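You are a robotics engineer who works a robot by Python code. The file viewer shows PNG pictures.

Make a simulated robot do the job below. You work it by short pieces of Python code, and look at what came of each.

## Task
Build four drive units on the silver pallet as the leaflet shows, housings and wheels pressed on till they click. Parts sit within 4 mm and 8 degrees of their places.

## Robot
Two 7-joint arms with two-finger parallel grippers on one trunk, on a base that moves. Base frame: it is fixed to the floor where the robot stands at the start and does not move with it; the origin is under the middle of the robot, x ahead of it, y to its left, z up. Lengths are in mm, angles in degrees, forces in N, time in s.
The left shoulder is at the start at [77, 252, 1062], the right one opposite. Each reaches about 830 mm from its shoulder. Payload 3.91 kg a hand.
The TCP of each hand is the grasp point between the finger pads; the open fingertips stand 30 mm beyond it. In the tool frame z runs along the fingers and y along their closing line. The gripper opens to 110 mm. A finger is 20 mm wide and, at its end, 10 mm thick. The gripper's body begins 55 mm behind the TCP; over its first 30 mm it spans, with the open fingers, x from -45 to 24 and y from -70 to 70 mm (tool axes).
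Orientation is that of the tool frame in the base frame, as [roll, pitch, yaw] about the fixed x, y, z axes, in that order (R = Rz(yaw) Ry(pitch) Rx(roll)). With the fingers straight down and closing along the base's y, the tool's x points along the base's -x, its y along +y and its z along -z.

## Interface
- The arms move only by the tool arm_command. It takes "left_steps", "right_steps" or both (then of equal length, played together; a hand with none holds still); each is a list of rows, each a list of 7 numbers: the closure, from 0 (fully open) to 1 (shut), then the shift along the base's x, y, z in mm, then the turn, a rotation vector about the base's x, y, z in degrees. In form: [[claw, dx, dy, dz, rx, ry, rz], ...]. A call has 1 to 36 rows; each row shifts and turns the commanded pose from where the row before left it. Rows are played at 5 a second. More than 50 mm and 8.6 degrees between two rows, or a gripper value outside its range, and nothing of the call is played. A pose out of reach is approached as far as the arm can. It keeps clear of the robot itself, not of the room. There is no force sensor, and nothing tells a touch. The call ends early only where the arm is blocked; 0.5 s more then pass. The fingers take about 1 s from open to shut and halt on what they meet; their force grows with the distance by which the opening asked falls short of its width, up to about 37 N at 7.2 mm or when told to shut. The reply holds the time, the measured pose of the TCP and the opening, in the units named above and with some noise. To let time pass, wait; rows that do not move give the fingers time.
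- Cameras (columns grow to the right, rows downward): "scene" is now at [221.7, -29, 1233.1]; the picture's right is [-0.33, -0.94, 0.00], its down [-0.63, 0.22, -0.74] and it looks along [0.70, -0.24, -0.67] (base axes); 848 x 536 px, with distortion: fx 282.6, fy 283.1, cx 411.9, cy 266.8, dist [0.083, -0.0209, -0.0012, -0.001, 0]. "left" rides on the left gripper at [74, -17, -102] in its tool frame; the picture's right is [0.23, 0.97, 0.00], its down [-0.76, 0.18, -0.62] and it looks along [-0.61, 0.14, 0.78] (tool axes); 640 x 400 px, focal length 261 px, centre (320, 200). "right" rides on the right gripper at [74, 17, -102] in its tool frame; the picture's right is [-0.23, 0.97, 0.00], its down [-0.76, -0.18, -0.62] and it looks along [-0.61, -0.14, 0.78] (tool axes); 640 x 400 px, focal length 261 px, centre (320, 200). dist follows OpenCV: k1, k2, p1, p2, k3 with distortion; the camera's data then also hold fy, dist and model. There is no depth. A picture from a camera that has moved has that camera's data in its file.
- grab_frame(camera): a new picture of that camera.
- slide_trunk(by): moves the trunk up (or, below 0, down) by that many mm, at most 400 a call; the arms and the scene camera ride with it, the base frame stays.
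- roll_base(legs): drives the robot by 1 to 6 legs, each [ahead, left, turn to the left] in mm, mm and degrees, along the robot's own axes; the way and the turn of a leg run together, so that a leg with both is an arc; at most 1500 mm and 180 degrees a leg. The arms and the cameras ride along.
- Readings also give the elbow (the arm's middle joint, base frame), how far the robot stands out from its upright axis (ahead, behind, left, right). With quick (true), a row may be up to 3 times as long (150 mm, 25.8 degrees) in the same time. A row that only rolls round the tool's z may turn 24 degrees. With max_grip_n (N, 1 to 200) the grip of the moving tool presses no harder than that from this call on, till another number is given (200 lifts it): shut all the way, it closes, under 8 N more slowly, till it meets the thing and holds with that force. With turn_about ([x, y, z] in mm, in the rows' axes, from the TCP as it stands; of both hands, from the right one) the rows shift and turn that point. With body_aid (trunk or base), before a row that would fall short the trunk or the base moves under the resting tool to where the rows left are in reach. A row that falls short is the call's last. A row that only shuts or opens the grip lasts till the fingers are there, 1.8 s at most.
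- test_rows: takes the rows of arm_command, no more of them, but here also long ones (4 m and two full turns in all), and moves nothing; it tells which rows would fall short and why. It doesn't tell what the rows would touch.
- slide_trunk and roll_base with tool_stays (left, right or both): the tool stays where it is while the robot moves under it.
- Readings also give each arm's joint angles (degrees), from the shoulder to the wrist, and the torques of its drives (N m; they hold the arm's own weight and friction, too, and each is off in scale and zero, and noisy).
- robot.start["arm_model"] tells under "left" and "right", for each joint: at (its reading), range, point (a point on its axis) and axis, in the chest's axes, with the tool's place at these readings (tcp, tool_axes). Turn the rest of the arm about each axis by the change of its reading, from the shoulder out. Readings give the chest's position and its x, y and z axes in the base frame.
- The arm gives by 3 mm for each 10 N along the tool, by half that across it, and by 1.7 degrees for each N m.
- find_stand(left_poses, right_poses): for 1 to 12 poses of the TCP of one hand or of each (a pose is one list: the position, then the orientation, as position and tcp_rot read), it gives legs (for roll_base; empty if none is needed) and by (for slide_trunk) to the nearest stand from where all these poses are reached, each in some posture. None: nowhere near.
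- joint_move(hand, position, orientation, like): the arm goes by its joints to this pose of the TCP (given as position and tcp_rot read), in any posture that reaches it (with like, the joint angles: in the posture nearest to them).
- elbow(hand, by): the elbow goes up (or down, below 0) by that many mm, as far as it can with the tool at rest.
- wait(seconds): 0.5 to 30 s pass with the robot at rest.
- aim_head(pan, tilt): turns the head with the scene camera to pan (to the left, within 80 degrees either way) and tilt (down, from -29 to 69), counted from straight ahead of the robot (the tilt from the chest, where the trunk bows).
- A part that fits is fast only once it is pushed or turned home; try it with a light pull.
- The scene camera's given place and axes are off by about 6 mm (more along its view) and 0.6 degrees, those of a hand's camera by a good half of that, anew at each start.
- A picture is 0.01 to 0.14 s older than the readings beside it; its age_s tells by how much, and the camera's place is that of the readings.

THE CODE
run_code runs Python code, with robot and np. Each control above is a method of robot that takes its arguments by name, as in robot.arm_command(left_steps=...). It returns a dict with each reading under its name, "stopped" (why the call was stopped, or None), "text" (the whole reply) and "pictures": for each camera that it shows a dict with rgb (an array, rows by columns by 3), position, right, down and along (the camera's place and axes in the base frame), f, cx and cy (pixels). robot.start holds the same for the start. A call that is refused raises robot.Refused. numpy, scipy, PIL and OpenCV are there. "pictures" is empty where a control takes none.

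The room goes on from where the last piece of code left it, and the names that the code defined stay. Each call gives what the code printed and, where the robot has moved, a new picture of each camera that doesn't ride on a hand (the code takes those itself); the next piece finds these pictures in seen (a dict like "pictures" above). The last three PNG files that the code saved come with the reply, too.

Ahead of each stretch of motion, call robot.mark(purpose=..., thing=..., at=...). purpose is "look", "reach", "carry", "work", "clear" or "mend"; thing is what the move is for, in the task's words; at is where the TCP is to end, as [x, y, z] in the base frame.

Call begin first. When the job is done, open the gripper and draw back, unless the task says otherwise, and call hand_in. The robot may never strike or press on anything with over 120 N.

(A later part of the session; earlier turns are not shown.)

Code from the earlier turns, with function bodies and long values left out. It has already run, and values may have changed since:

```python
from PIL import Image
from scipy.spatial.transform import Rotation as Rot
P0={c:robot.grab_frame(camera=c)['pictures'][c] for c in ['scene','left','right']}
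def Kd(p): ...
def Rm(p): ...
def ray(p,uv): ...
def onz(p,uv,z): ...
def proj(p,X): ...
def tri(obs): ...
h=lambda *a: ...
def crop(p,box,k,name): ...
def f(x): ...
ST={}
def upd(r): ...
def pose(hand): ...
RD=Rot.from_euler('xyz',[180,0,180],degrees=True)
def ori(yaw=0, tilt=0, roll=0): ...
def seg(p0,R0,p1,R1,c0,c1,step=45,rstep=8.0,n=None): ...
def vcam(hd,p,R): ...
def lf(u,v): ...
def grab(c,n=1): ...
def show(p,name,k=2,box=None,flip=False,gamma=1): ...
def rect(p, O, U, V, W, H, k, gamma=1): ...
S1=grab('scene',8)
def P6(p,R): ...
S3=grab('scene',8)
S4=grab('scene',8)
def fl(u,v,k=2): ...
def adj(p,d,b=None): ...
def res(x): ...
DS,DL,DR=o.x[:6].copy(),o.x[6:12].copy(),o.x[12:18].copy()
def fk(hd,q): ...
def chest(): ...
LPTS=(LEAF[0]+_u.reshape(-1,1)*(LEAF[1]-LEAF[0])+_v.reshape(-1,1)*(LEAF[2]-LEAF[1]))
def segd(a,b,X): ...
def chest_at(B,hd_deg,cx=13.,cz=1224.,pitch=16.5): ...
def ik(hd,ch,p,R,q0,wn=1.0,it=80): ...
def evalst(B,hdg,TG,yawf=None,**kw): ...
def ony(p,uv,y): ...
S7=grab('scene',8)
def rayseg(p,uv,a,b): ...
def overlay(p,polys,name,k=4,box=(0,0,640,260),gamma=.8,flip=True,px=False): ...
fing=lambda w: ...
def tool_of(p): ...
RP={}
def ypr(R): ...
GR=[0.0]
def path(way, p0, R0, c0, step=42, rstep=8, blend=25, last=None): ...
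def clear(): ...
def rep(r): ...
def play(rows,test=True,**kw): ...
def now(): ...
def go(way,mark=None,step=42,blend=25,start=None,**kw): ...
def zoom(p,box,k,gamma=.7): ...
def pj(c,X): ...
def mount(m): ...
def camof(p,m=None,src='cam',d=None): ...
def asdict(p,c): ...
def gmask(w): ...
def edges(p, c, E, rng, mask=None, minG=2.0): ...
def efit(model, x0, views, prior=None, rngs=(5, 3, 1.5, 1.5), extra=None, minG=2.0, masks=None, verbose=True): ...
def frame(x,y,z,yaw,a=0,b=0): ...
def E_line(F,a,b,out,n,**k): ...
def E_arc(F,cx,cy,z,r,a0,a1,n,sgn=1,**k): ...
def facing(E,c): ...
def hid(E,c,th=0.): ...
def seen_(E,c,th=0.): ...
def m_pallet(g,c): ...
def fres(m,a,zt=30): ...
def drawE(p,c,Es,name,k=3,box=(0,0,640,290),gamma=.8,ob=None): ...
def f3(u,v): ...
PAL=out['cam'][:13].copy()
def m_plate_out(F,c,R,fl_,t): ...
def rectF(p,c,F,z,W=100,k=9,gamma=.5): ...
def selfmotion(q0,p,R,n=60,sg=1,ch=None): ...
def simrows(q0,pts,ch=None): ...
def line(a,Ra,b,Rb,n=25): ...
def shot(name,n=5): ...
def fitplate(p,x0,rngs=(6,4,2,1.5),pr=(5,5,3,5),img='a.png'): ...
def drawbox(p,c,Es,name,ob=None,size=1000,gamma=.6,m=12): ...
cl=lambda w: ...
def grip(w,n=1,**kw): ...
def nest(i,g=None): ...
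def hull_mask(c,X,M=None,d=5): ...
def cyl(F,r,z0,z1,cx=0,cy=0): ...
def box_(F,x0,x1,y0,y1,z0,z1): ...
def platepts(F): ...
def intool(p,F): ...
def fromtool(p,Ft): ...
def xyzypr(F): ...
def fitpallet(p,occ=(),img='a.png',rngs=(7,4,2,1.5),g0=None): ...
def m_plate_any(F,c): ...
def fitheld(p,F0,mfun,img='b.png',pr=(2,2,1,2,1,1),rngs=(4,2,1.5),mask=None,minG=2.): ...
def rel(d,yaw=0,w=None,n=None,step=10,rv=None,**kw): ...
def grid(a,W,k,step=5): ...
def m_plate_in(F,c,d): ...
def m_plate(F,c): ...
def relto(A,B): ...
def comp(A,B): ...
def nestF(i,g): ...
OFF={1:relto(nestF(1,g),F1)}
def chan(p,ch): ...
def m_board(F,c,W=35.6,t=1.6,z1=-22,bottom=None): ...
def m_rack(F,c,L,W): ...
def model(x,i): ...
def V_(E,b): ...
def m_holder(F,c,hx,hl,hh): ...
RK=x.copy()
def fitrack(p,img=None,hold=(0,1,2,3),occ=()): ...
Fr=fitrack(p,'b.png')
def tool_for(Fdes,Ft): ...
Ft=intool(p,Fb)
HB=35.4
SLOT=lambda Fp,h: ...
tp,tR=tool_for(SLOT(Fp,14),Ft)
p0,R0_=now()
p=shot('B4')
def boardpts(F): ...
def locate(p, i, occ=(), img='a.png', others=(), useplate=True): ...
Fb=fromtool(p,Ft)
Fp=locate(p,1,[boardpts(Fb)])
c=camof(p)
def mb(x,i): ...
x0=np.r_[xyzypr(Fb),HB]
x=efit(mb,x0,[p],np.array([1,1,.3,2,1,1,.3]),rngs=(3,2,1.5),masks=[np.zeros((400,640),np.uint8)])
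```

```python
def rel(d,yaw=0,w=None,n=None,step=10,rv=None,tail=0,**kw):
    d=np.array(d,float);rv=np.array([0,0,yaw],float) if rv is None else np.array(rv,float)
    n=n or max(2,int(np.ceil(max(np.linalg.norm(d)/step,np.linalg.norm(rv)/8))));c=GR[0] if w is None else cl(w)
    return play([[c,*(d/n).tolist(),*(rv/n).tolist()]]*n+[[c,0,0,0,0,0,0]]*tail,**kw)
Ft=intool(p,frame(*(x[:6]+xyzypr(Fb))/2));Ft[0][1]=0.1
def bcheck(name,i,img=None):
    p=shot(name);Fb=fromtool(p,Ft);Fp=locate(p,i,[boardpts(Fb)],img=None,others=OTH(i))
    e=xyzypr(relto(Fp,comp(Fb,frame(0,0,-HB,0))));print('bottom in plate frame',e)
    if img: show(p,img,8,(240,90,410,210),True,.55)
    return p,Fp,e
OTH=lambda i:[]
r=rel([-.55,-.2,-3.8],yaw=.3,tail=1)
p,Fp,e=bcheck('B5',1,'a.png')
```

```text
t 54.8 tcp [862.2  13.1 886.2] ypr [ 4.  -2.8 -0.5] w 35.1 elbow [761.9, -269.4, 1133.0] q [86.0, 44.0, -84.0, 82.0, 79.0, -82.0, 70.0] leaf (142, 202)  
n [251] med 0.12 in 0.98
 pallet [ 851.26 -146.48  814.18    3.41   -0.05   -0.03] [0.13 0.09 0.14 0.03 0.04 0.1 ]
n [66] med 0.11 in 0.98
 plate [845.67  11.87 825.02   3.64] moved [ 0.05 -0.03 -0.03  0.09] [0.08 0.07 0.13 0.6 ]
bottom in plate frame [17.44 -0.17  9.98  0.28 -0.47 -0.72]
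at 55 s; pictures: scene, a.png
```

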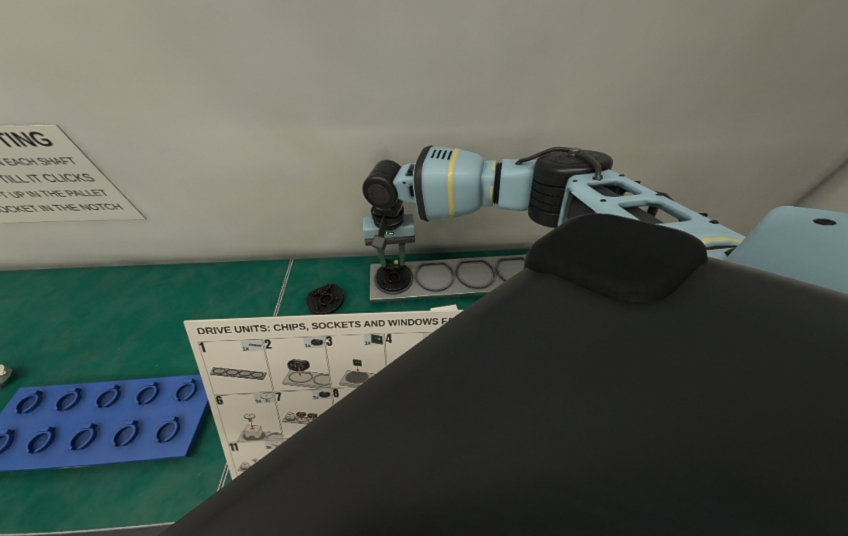

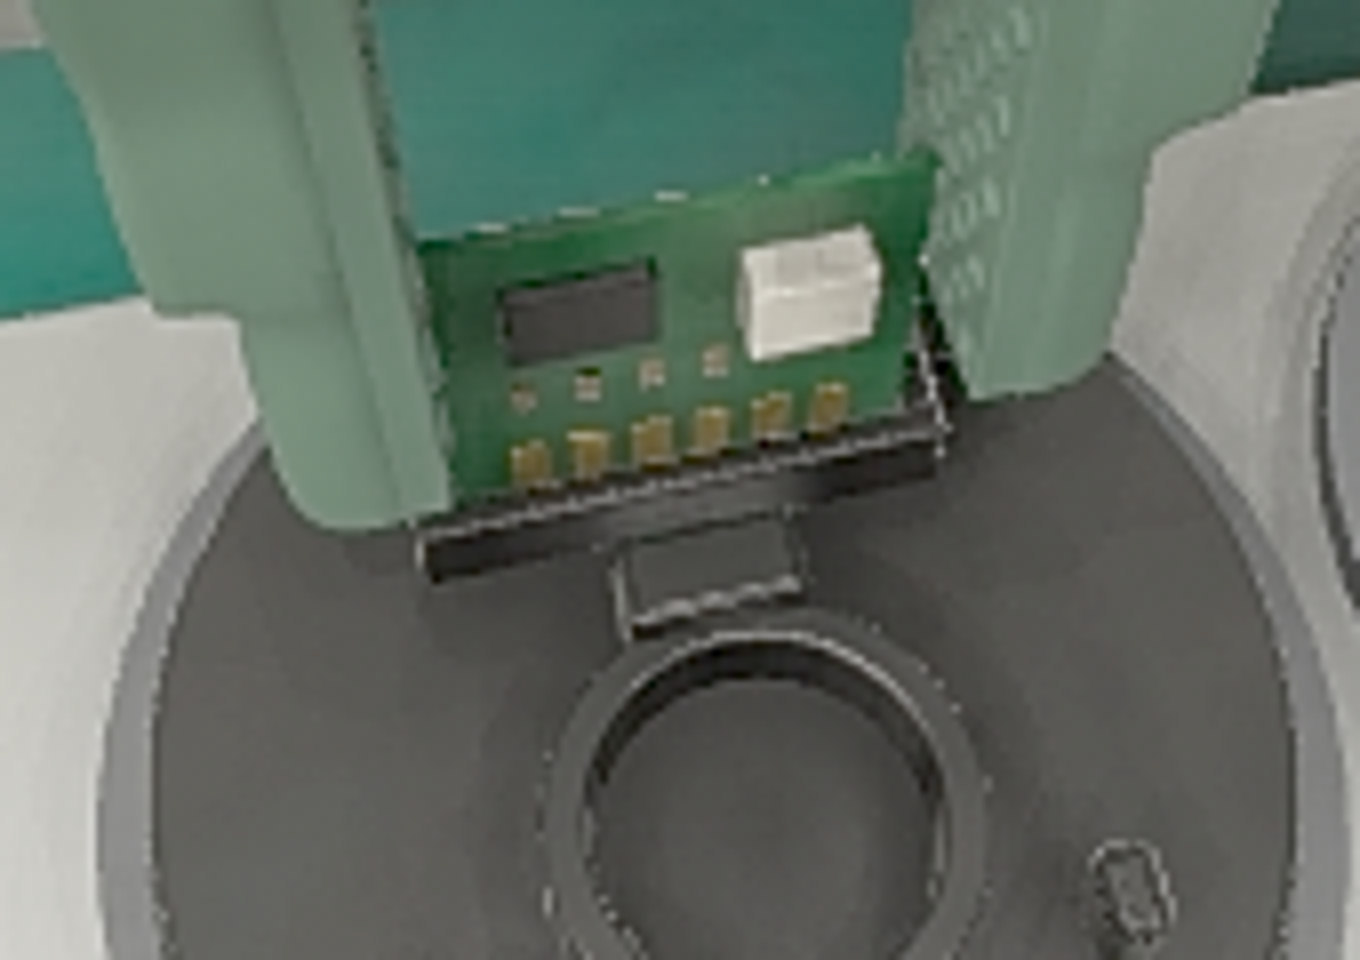

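```python
r=play([[GR[0],.7,.1,-.6,0,0,-.1],[GR[0],.4,.05,-1,0,0,-.1],[GR[0],0,0,-1.2,0,0,0],[GR[0],0,0,-1.2,0,0,0],[GR[0],0,0,0,0,0,0]])
p,Fp,e=bcheck('B6',1,'a.png');print(ST['right_joint torques'])
```

```text
t 55.8 tcp [863.3  12.5 882.4] ypr [ 3.6 -2.9 -0.4] w 35.1 elbow [762.2, -267.6, 1130.4] q [86.0, 43.0, -83.0, 81.0, 79.0, -82.0, 70.0] leaf (142, 201)  
n [248] med 0.12 in 0.98
 pallet [ 852.27 -145.04  813.6     3.41   -0.04   -0.  ] [0.13 0.09 0.14 0.03 0.04 0.1 ]
n [66] med 0.12 in 1.00
 plate [846.91  13.39 824.47   3.46] moved [ 0.27  0.05  0.01 -0.09] [0.08 0.07 0.12 0.58]
bottom in plate frame [17.61 -0.44  7.26 -0.02 -0.41 -0.72]
[18.91, 2.57, 7.96, 0.87, -0.16, 0.21, 0.14]
at 56 s; pictures: scene, a.png
```

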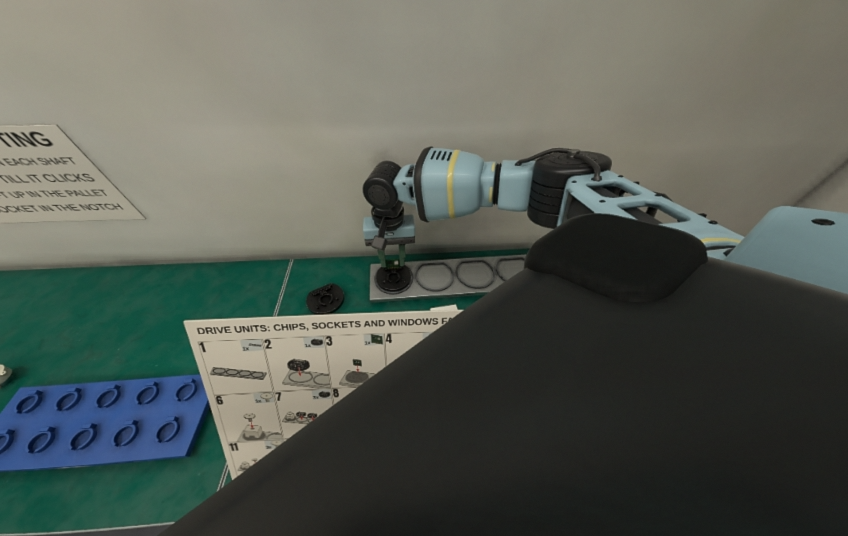

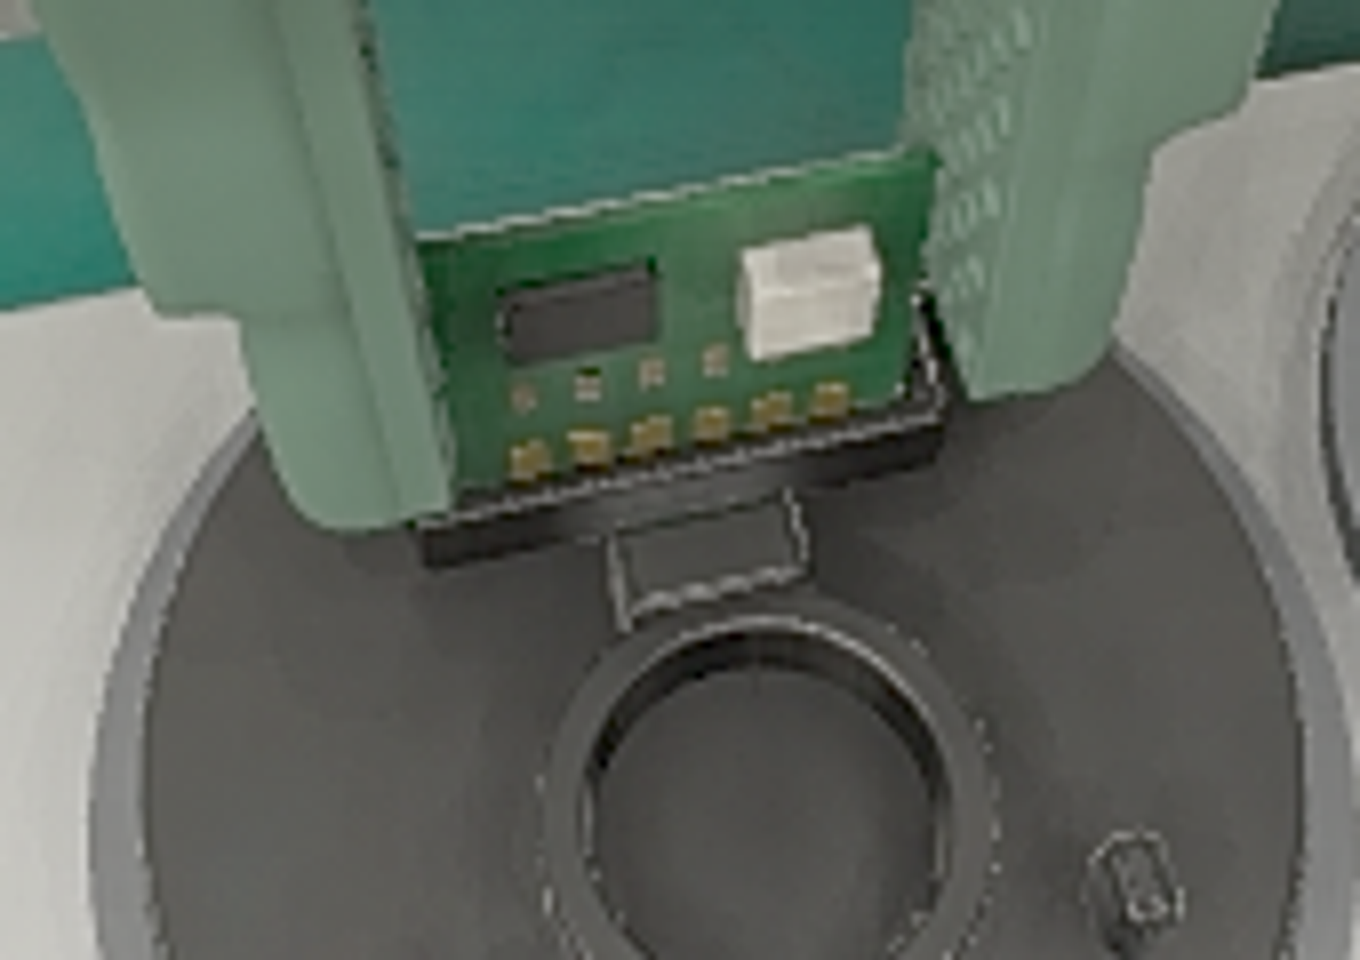

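```python
r=rel([.5,.2,-6.3],n=3,tail=1)
p,Fp,e=bcheck('B7',1,'a.png');print(ST['right_joint torques'])
```

```text
t 56.7 tcp [862.4  11.8 878.4] ypr [ 3.4 -2.8 -0.4] w 35.1 elbow [762.0, -268.4, 1128.8] q [86.0, 43.0, -84.0, 81.0, 79.0, -81.0, 70.0] leaf (141, 200)  
n [250] med 0.12 in 0.99
 pallet [ 851.71 -146.    813.35    3.51   -0.1    -0.07] [0.12 0.09 0.13 0.03 0.04 0.09]
n [66] med 0.11 in 0.98
 plate [846.09  12.41 824.18   3.69] moved [ 0.28  0.04 -0.03  0.05] [0.08 0.07 0.12 0.58]
bottom in plate frame [17.39 -0.55  2.72 -0.2  -0.4  -0.68]
[16.51, 1.81, 7.04, 0.54, -0.05, 0.28, 0.04]
at 57 s; pictures: scene, a.png
```

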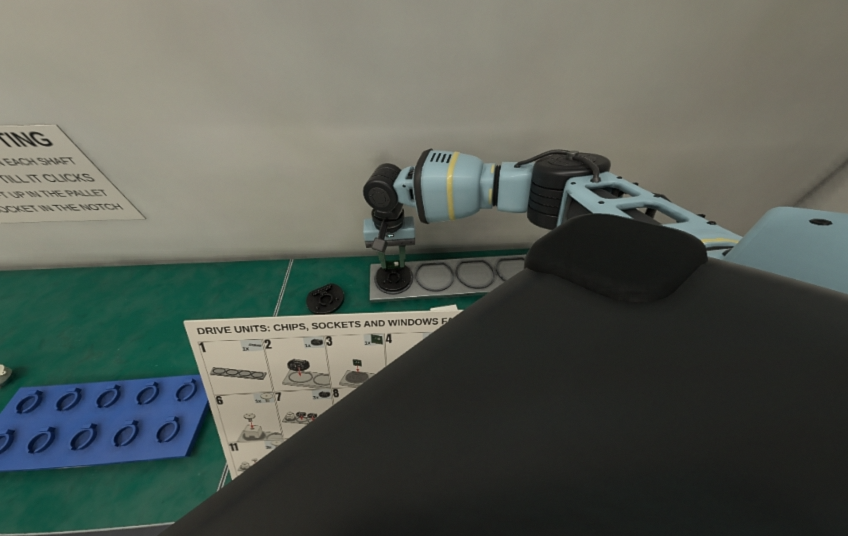

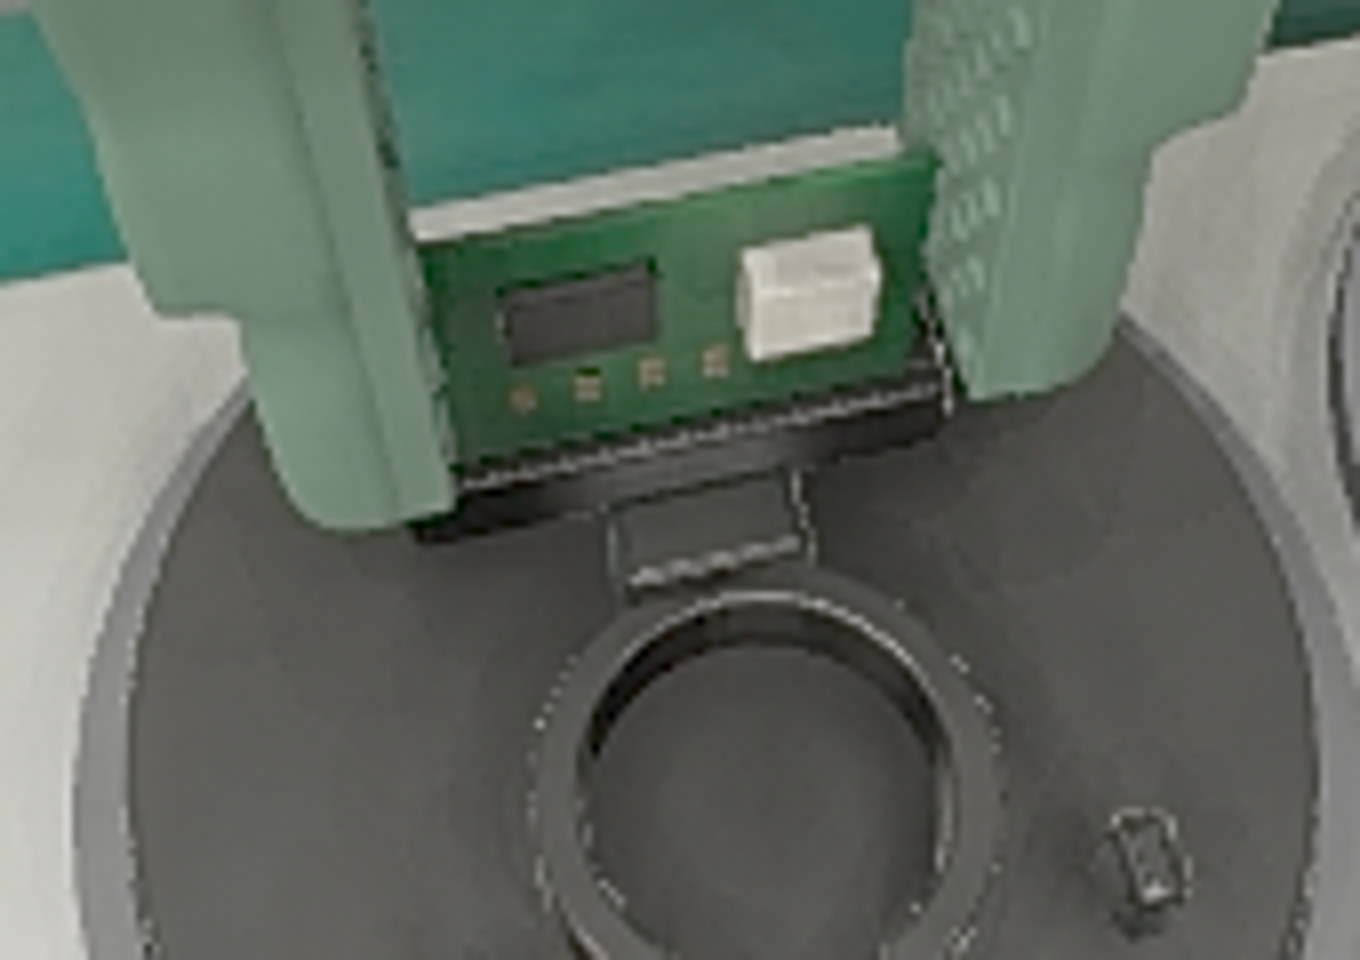

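```python
bx=(270,125,380,190)
Image.fromarray(np.ascontiguousarray(np.vstack([zoom(RP[k],bx,12,.45)[::-1,::-1] for k in('B3','B7')]))).save('a.png')
for k in('B3','B7'):
    col=RP[k]['rgb'][130:180,318:323].astype(float).mean(1)
    print(k,' '.join('%d:%d/%d'%(130+i,v[0],v[1]) for i,v in enumerate(col) if i<28))
```

```text
B3 130:17/44 131:18/35 132:18/26 133:49/51 134:41/43 135:37/38 136:36/36 137:35/36 138:32/33 139:30/31 140:27/27 141:23/23 142:21/21 143:20/20 144:18/18 145:16/16 146:14/14 147:11/12 148:11/12 149:10/10 150:16/17 151:18/19 152:19/21 153:20/21 154:21/21 155:22/23 156:27/27 157:10/11
B7 130:10/10 131:11/11 132:9/9 133:18/17 134:59/58 135:44/43 136:16/15 137:9/8 138:22/20 139:57/55 140:58/56 141:28/27 142:29/29 143:29/29 144:28/28 145:27/28 146:25/25 147:26/26 148:23/23 149:10/11 150:29/30 151:32/33 152:36/36 153:36/35 154:22/22 155:51/50 156:30/30 157:12/14
at 57 s; pictures: a.png
```

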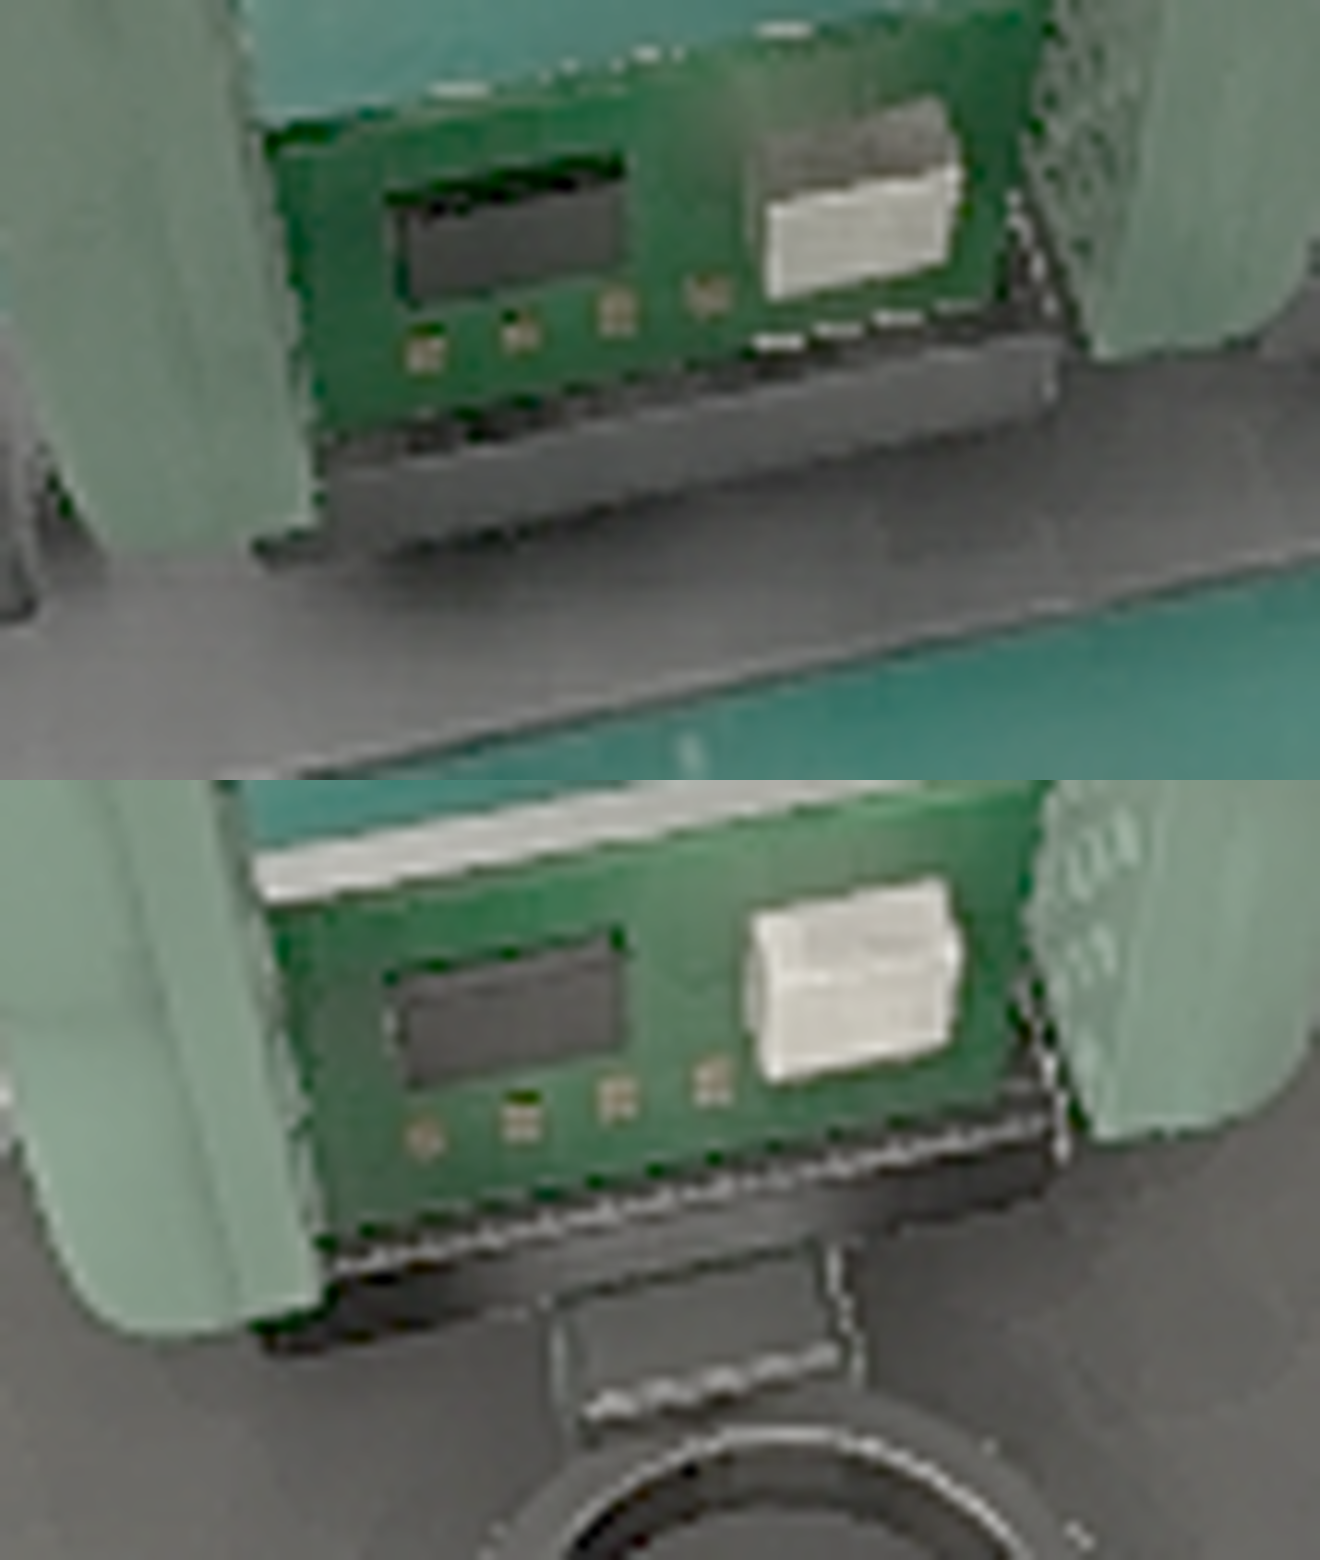

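```python
robot.mark(purpose='clear',thing='circuit board',at=[850,20,925])
r=play([[cl(50),0,0,1.5,0,0,0],[cl(50),0,0,1,0,0,0],[cl(50),0,0,0,0,0,0]],test=False,max_grip_n=200)
p0,R0_=now()
r=go([(p0+[0,0,28],None),([845,25,925],ori(10),cl(60))],step=25,blend=8)
p=shot('B8');show(p,'a.png',3,(0,0,640,290),True,.7)
cA=asdict(RP['A1'],camof(RP['A1']));c7=asdict(RP['R7'],camof(RP['R7']))
show(RP['A1'],'b.png',12,(535,45,615,115),True,1.2)
for z in(825,830):print([onz(cA,f3(*u),z).round(1) for u in[(124,668),(269,582),(200,640)]])
```

```text
t 57.4 tcp [865.4  10.7 879. ] ypr [ 3.4 -2.8 -0.5] w 50.3 elbow [762.0, -268.4, 1128.8] q [86.0, 43.0, -83.0, 81.0, 79.0, -81.0, 70.0] leaf (141, 200)  
t 58.7 tcp [845.9  24.6 925.8] ypr [10.1 -0.   0.4] w 60.4 elbow [769.1, -274.1, 1151.8] q [91.0, 45.0, -84.0, 89.0, 79.0, -84.0, 70.0] leaf (152, 209)  
[array([665.2, 177.9, 825. ]), array([705.3, 165. , 825. ]), array([682.8, 165.8, 825. ])]
[array([666.9, 173.2, 830. ]), array([706.3, 160.6, 830. ]), array([684.1, 161.3, 830. ])]
at 59 s; pictures: scene, a.png, b.png
```

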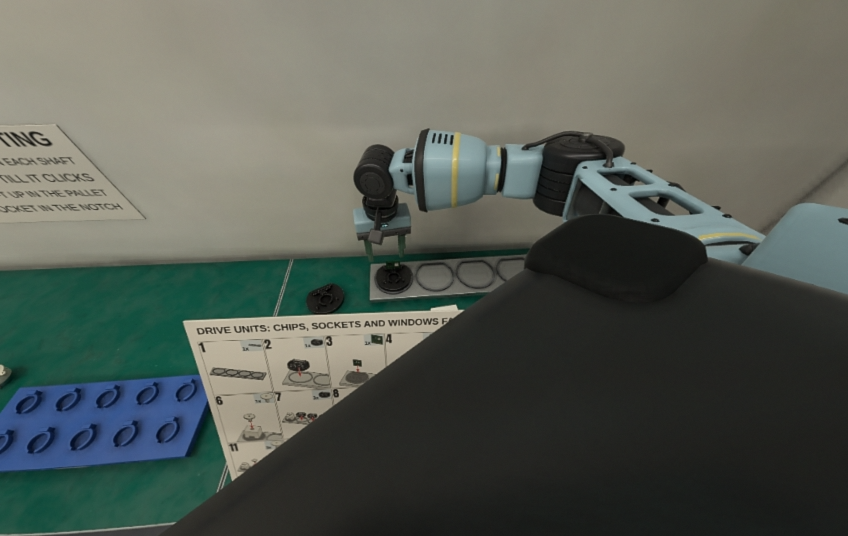

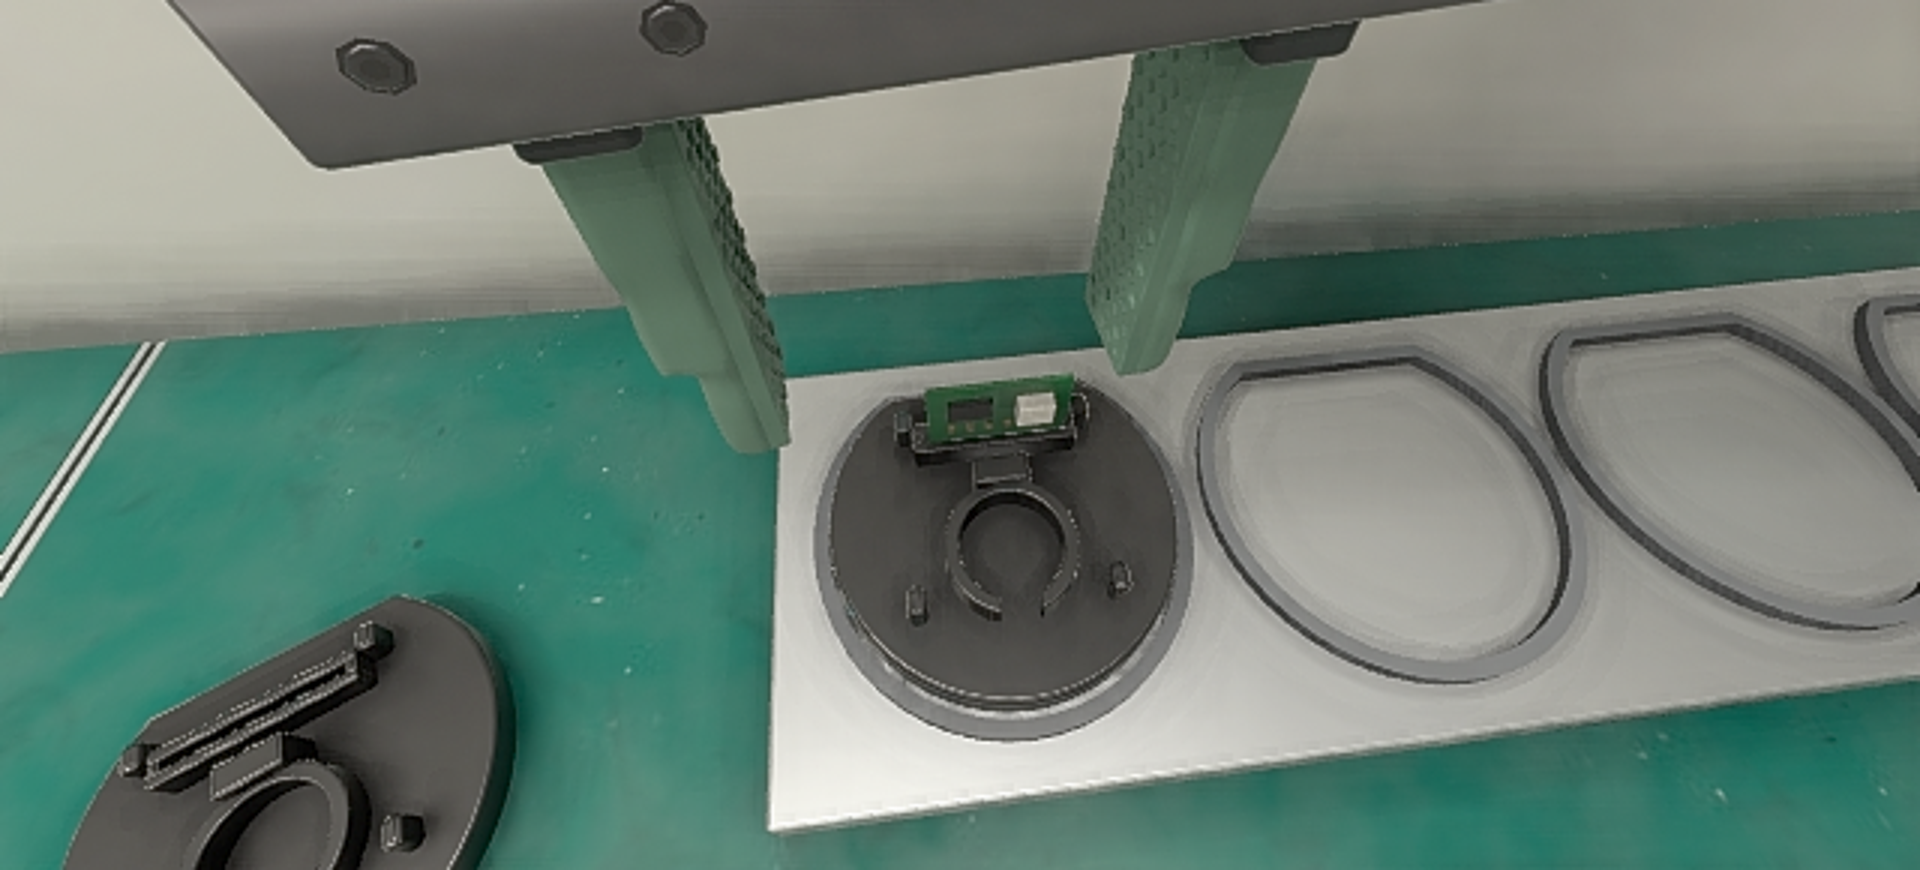

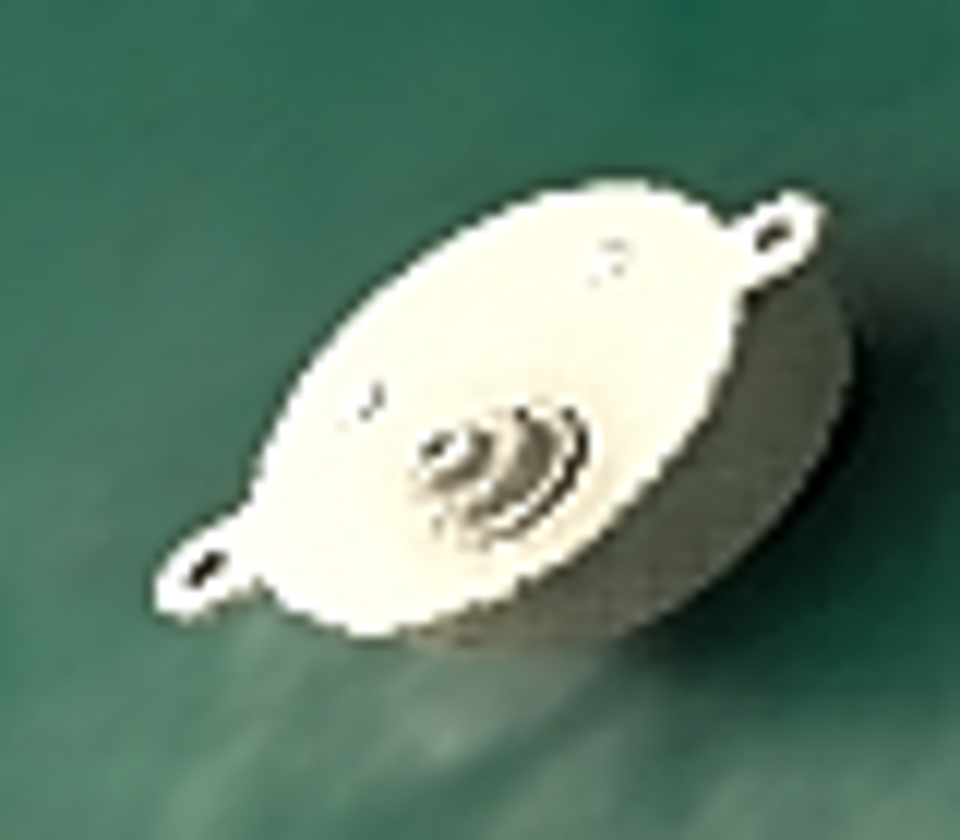

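```python
c=adj(S4,DS);tl=np.array([483.0,46.5,1099.9]);Rl=Rot.from_euler('xyz',[-179.8,14.9,-179.9],degrees=True)
o_=Rl.inv().apply(c['position']-tl)
for u in[(205,520),(232,460),(320,455),(348,480),(335,537),(280,541),(225,440),(245,412)]:
    v=Rl.inv().apply(ray(c,h(*u)));print(u,[(o_+v*(y-o_[1])/v[1]).round() for y in(-36,0)])
c=adj(P0['scene'],DS);tl=np.array([430.9,-27.8,1056.2]);o_=RD.inv().apply(c['position']-tl)
for u in[(742,310),(655,350),(790,378),(712,458)]:
    v=RD.inv().apply(ray(c,h(*u)));print('S0',u,[(o_+v*(xx-o_[0])/v[0]).round() for xx in(75,95)])
for n,u in dict(far=(723,480),near=(623,668),footL=(753,442),footR=(583,775)).items():print(n,onz(c7,fl(*u),802).round())
for u,y in[((680,328),None),((528,489),None)]:
    print([ony(c7,fl(*u),yy).round() for yy in(onz(c7,fl(723,480),802)[1],onz(c7,fl(623,668),802)[1])])
print('leaf top right',tri([(c7,fl(448,538)),(adj(S3,DS),h(677,423)),(adj(S1,DS),h(842,339))]))
print('wall corner of sign',tri([(adj(S7,DS),h(291,437)),(adj(S4,DS),h(693,467)),(adj(S3,DS),h(164,287)),(c7,fl(1061,285))]),tri([(adj(S7,DS),h(113,249)),(adj(S4,DS),h(681,342)),(c7,fl(1141,107))]))
cc=asdict(RP['B8'],camof(RP['B8']));print('table far edge',onz(cc,f3(150,342),799).round(),onz(cc,f3(1900,211),799).round())
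```

```text
(205, 520) [array([  96.,  -36., -121.]), array([  98.,    0., -111.])]
(232, 460) [array([  82.,  -36., -134.]), array([  82.,    0., -125.])]
(320, 455) [array([  65.,  -36., -126.]), array([  62.,    0., -117.])]
(348, 480) [array([  63.,  -36., -116.]), array([  61.,    0., -105.])]
(335, 537) [array([  76.,  -36., -101.]), array([ 75.,   0., -88.])]
(280, 541) [array([  87.,  -36., -107.]), array([ 88.,   0., -95.])]
(225, 440) [array([  80.,  -36., -139.]), array([  80.,    0., -132.])]
(245, 412) [array([  73.,  -36., -144.]), array([  71.,    0., -137.])]
S0 (742, 310) [array([  75.,  -27., -128.]), array([  95.,  -24., -136.])]
S0 (655, 350) [array([  75.,   -6., -121.]), array([  95.,   -5., -130.])]
S0 (790, 378) [array([  75.,  -38., -109.]), array([  95.,  -33., -120.])]
S0 (712, 458) [array([ 75., -15., -89.]), array([  95.,  -13., -102.])]
far [619. 176. 802.]
near [624. -75. 802.]
footL [630. 257. 802.]
footR [ 637. -159.  802.]
[array([ 564.,  176., 1000.]), array([ 683.,  -75., 1155.])]
[array([279., 176., 631.]), array([ 564.,  -75., 1001.])]
leaf top right (array([ 596.6, -164.1, 1064.4]), [[3.0, -1.8], [0.2, -0.1], [-2.3, -0.2]])
wall corner of sign (array([936.7, 580.7, 940.5]), [[-0.2, -0.1], [0.5, 1.0], [-0.0, 0.1], [-0.4, 1.4]]) (array([ 935.4,  577.1, 1150.6]), [[0.3, -0.1], [-0.0, 1.0], [-0.7, 1.5]])
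table far edge [931. 297. 799.] [ 956. -345.  799.]
at 59 s; pictures: none, as the robot has not moved
```

```python
p0,R0_=now()
for q0,_,_,P0_ in selfmotion(ST['right_joint angles'],p0,R0_,16)[::3]:
    q,e,m,P=simrows(q0,line(p0,R0_,[690,165,895],ori(72),15));a=(P[3].round(),round(segd(P[1],P[3],LPTS)),round(segd(P[3],P[5],LPTS)))
    q,e,m,P=simrows(q,line([690,165,895],ori(72),[686,168,848],ori(72),5))
    print(q0.round(),P0_[3][2].round(),a,'->',q.round(),round(e),round(m),P[3].round(),round(segd(P[1],P[3],LPTS)),round(segd(P[3],P[5],LPTS)))
```

```text
[ 91.  44. -84.  88.  79. -84.  70.] 1151.0 (array([ 742., -136., 1130.]), 104, 100) -> [ 87.  18. -93.  84.  72. -79.  32.] 0 36 [ 731. -129. 1107.] 88 98
[ 99.  44. -97.  88.  85. -78.  71.] 1183.0 (array([ 746., -129., 1162.]), 123, 100) -> [  93.   17. -103.   84.   78.  -72.   34.] 0 40 [ 737. -120. 1137.] 106 98
[ 108.   43. -110.   88.   91.  -71.   71.] 1215.0 (array([ 747., -119., 1193.]), 140, 100) -> [  99.   16. -111.   84.   85.  -66.   35.] 0 36 [ 738. -108. 1165.] 124 98
[ 116.   40. -122.   88.   98.  -64.   71.] 1246.0 (array([ 742., -106., 1222.]), 155, 100) -> [ 105.   13. -120.   84.   91.  -60.   35.] 0 27 [ 735.  -94. 1193.] 139 98
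[ 122.   36. -134.   88.  106.  -57.   69.] 1277.0 (array([ 734.,  -93., 1249.]), 169, 100) -> [ 109.   10. -128.   84.   98.  -53.   34.] 0 19 [ 728.  -79. 1218.] 153 98
[ 128.   30. -145.   88.  116.  -49.   65.] 1304.0 (array([ 722.,  -78., 1273.]), 180, 100) -> [ 114.    6. -135.   84.  105.  -47.   33.] 0 12 [ 718.  -63. 1240.] 165 97
at 59 s; pictures: none, as the robot has not moved
```

```python
robot.mark(purpose='reach',thing='motor',at=[686,168,848])
r=upd(robot.elbow(hand='right',by=70));rep(r)
r=go([([770,115,915],ori(50),cl(66)),([700,160,895],ori(72),cl(66))],step=36,blend=20)
p=shot('C1');print(now()[0],ypr(now()[1]));show(p,'a.png',7,(210,60,430,210),True,1)
```

```text
t 60.1 tcp [845.2  23.7 926.2] ypr [10.  -0.1  0.4] w 60.4 elbow [775.5, -257.2, 1223.9] q [110.0, 43.0, -113.0, 89.0, 93.0, -69.0, 72.0] leaf (178, 237)  
t 62.3 tcp [698.4 158.6 897.3] ypr [72.4 -0.  -0.4] w 65.1 elbow [750.1, -121.1, 1200.0] q [105.0, 19.0, -111.0, 89.0, 89.0, -68.0, 34.0] leaf (145, 107)  
[699.   159.49 895.5 ] [72.39 -0.01 -0.37]
at 62 s; pictures: scene, a.png
```

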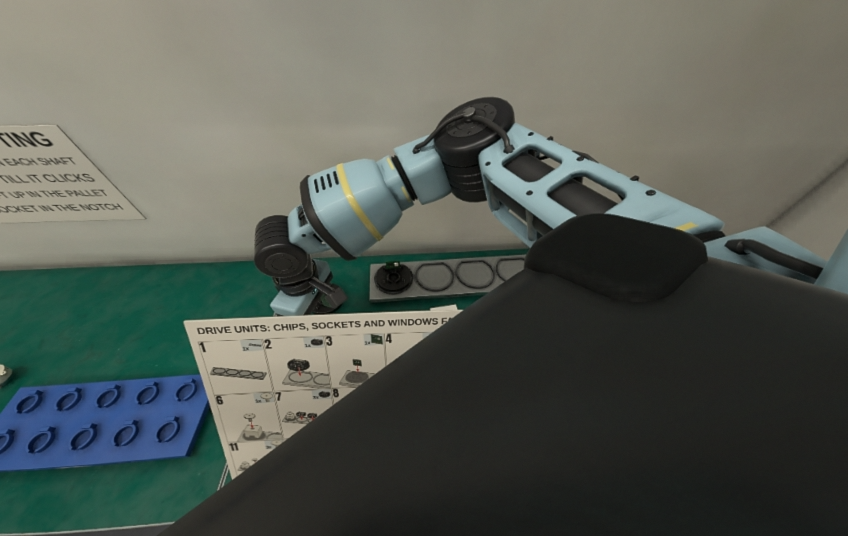

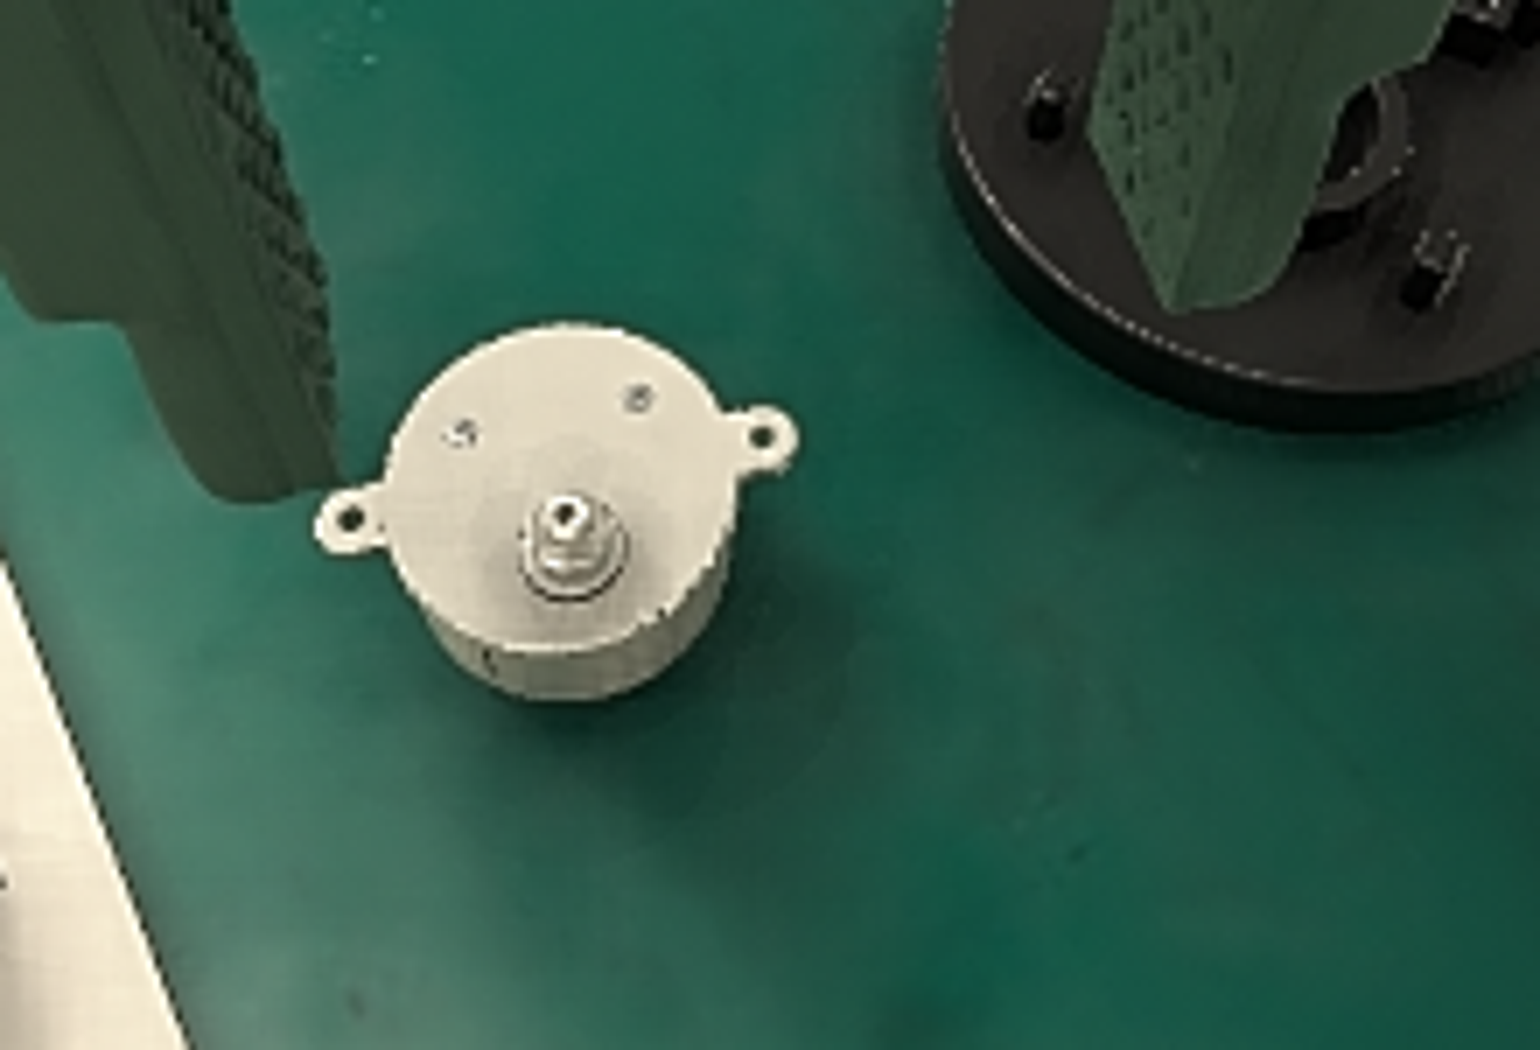

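```python
def m_motor(F,c,d):
    R,e,re,hg=d[:4];Es=[]
    for a0 in(-72,108):
        E=E_arc(F,0,0,0,R,a0,a0+144,26,pol=-1,ch='r');hid(E,c,-.02);Es.append(E)
        E=E_arc(F,0,0,-hg,R,a0,a0+144,26,pol=-1,ch='r');seen_(E,c,.12);Es.append(E)
    for s in(1,-1):
        Es.append(E_arc(F,0,s*e,-.3,re,s*90-95,s*90+95,9,pol=-1,ch='r'))
        Es.append(E_arc(F,0,s*e,-.3,d[4],0,360,6,-1,pol=-1,ch='r'))
    return Es
views=[RP['C1'],RP['A1'],RP['R7']]
cC=asdict(views[0],camof(views[0]))
def fz(u,v,k,box): return np.array([box[2]-u/k-.5,box[3]-v/k-.5])
bx=(210,60,430,210)
print(tri([(cC,fz(350,519,7,bx)),(cA,fz(205,570,12,(535,45,615,115)))]),tri([(cC,fz(763,436,7,bx)),(cA,fz(772,236,12,(535,45,615,115)))]),tri([(cC,fz(566,514,7,bx)),(cA,fz(436,447,12,(535,45,615,115)))]))
def model(x,i):
    c=camof(views[i],d=np.r_[x[13+3*i:16+3*i],0,0,0]);return c,m_motor(frame(*x[:4]),c,x[4:9])+m_plate_out(frame(*x[9:13]),c,44.5,35.65,10.3)
x=efit(model,np.r_[686,168,829,-107.8,17.5,20.7,3.3,16,1.3,796,183,809.5,33,np.zeros(9)],views,np.r_[5,5,5,5,2,2,1,5,.5,5,5,2,5,.3,.3,.3,np.ones(6)],rngs=(7,5,3,2,1.5))
print(x,efit.sd)
c,Es=model(x,0);a=drawE(views[0],c,Es,None,5,(150,60,420,230),.8,efit.ob[0]);c,Es=model(x,1);b=drawE(views[1],c,Es,None,5,(440,30,620,200),.8,efit.ob[1]);Image.fromarray(np.hstack([a,b])).save('a.png')
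XM=x.copy()
```

```text
(array([665.6, 178.4, 824.3]), [[0.1, -0.4], [-0.0, 0.3]]) (array([704.9, 165.1, 824.8]), [[0.1, -0.5], [0.0, 0.3]]) (array([682.9, 164. , 833.2]), [[0.1, -0.3], [-0.0, 0.2]])
n [160, 124, 199] med 0.11 in 0.97
[ 685.36  171.23  826.61 -108.48   17.09   20.38    3.47   15.36    1.13
  793.19  180.92  808.69   29.31    0.06   -0.05    0.03   -0.36    1.41
    0.07   -0.21   -0.95   -0.15] [0.29 0.41 0.62 0.35 0.12 0.15 0.14 0.37 0.11 0.32 0.32 0.42 1.19 0.28
 0.28 0.28 0.35 0.58 0.65 0.34 0.61 0.65]
at 62 s; pictures: none, as the robot has not moved
```

View /workdir/runs/start0/a.png

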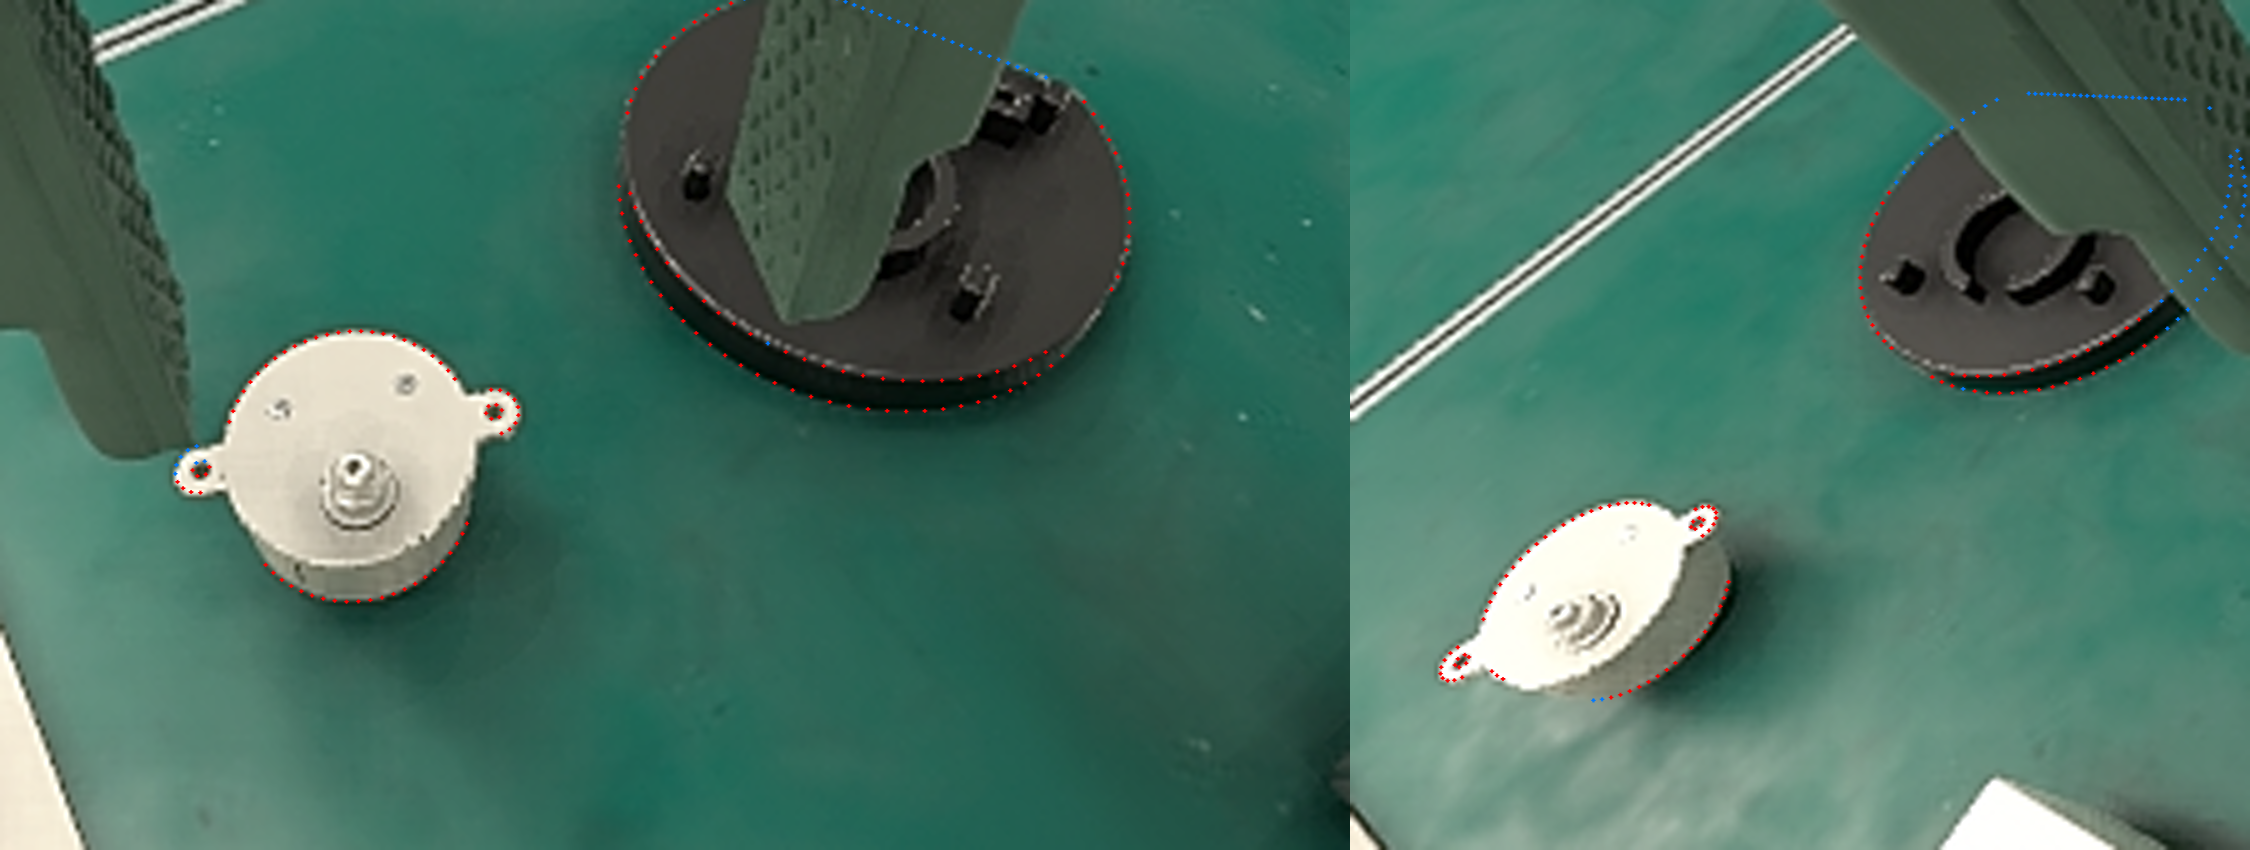

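```python
MD=XM[4:9].copy()
r=go([([685.3,171.3,872],ori(71.5),cl(60)),([685.3,171.3,849],ori(71.5),cl(58))],step=22,blend=10)
p=shot('C2');c=camof(p)
Fm=fitheld(p,frame(*XM[:4]),lambda F,c:m_motor(F,c,MD),'a.png',pr=(3,3,2,2,.3,.3))
print(xyzypr(intool(p,Fm)))
```

```text
t 63.4 tcp [686.  171.1 850.7] ypr [71.5  0.2  0.3] w 58.2 elbow [737.6, -105.5, 1172.9] q [100.0, 15.0, -113.0, 84.0, 86.0, -65.0, 35.0] leaf (128, 97)  
n [79] med 0.18 in 0.95
part [ 685.83  171.45  825.87 -108.14    0.11    0.02] [0.12 0.18 0.32 0.4  0.28 0.29]
[   2.13   -0.04   25.23   -0.5     0.2  -179.65]
at 63 s; pictures: scene, a.png
```

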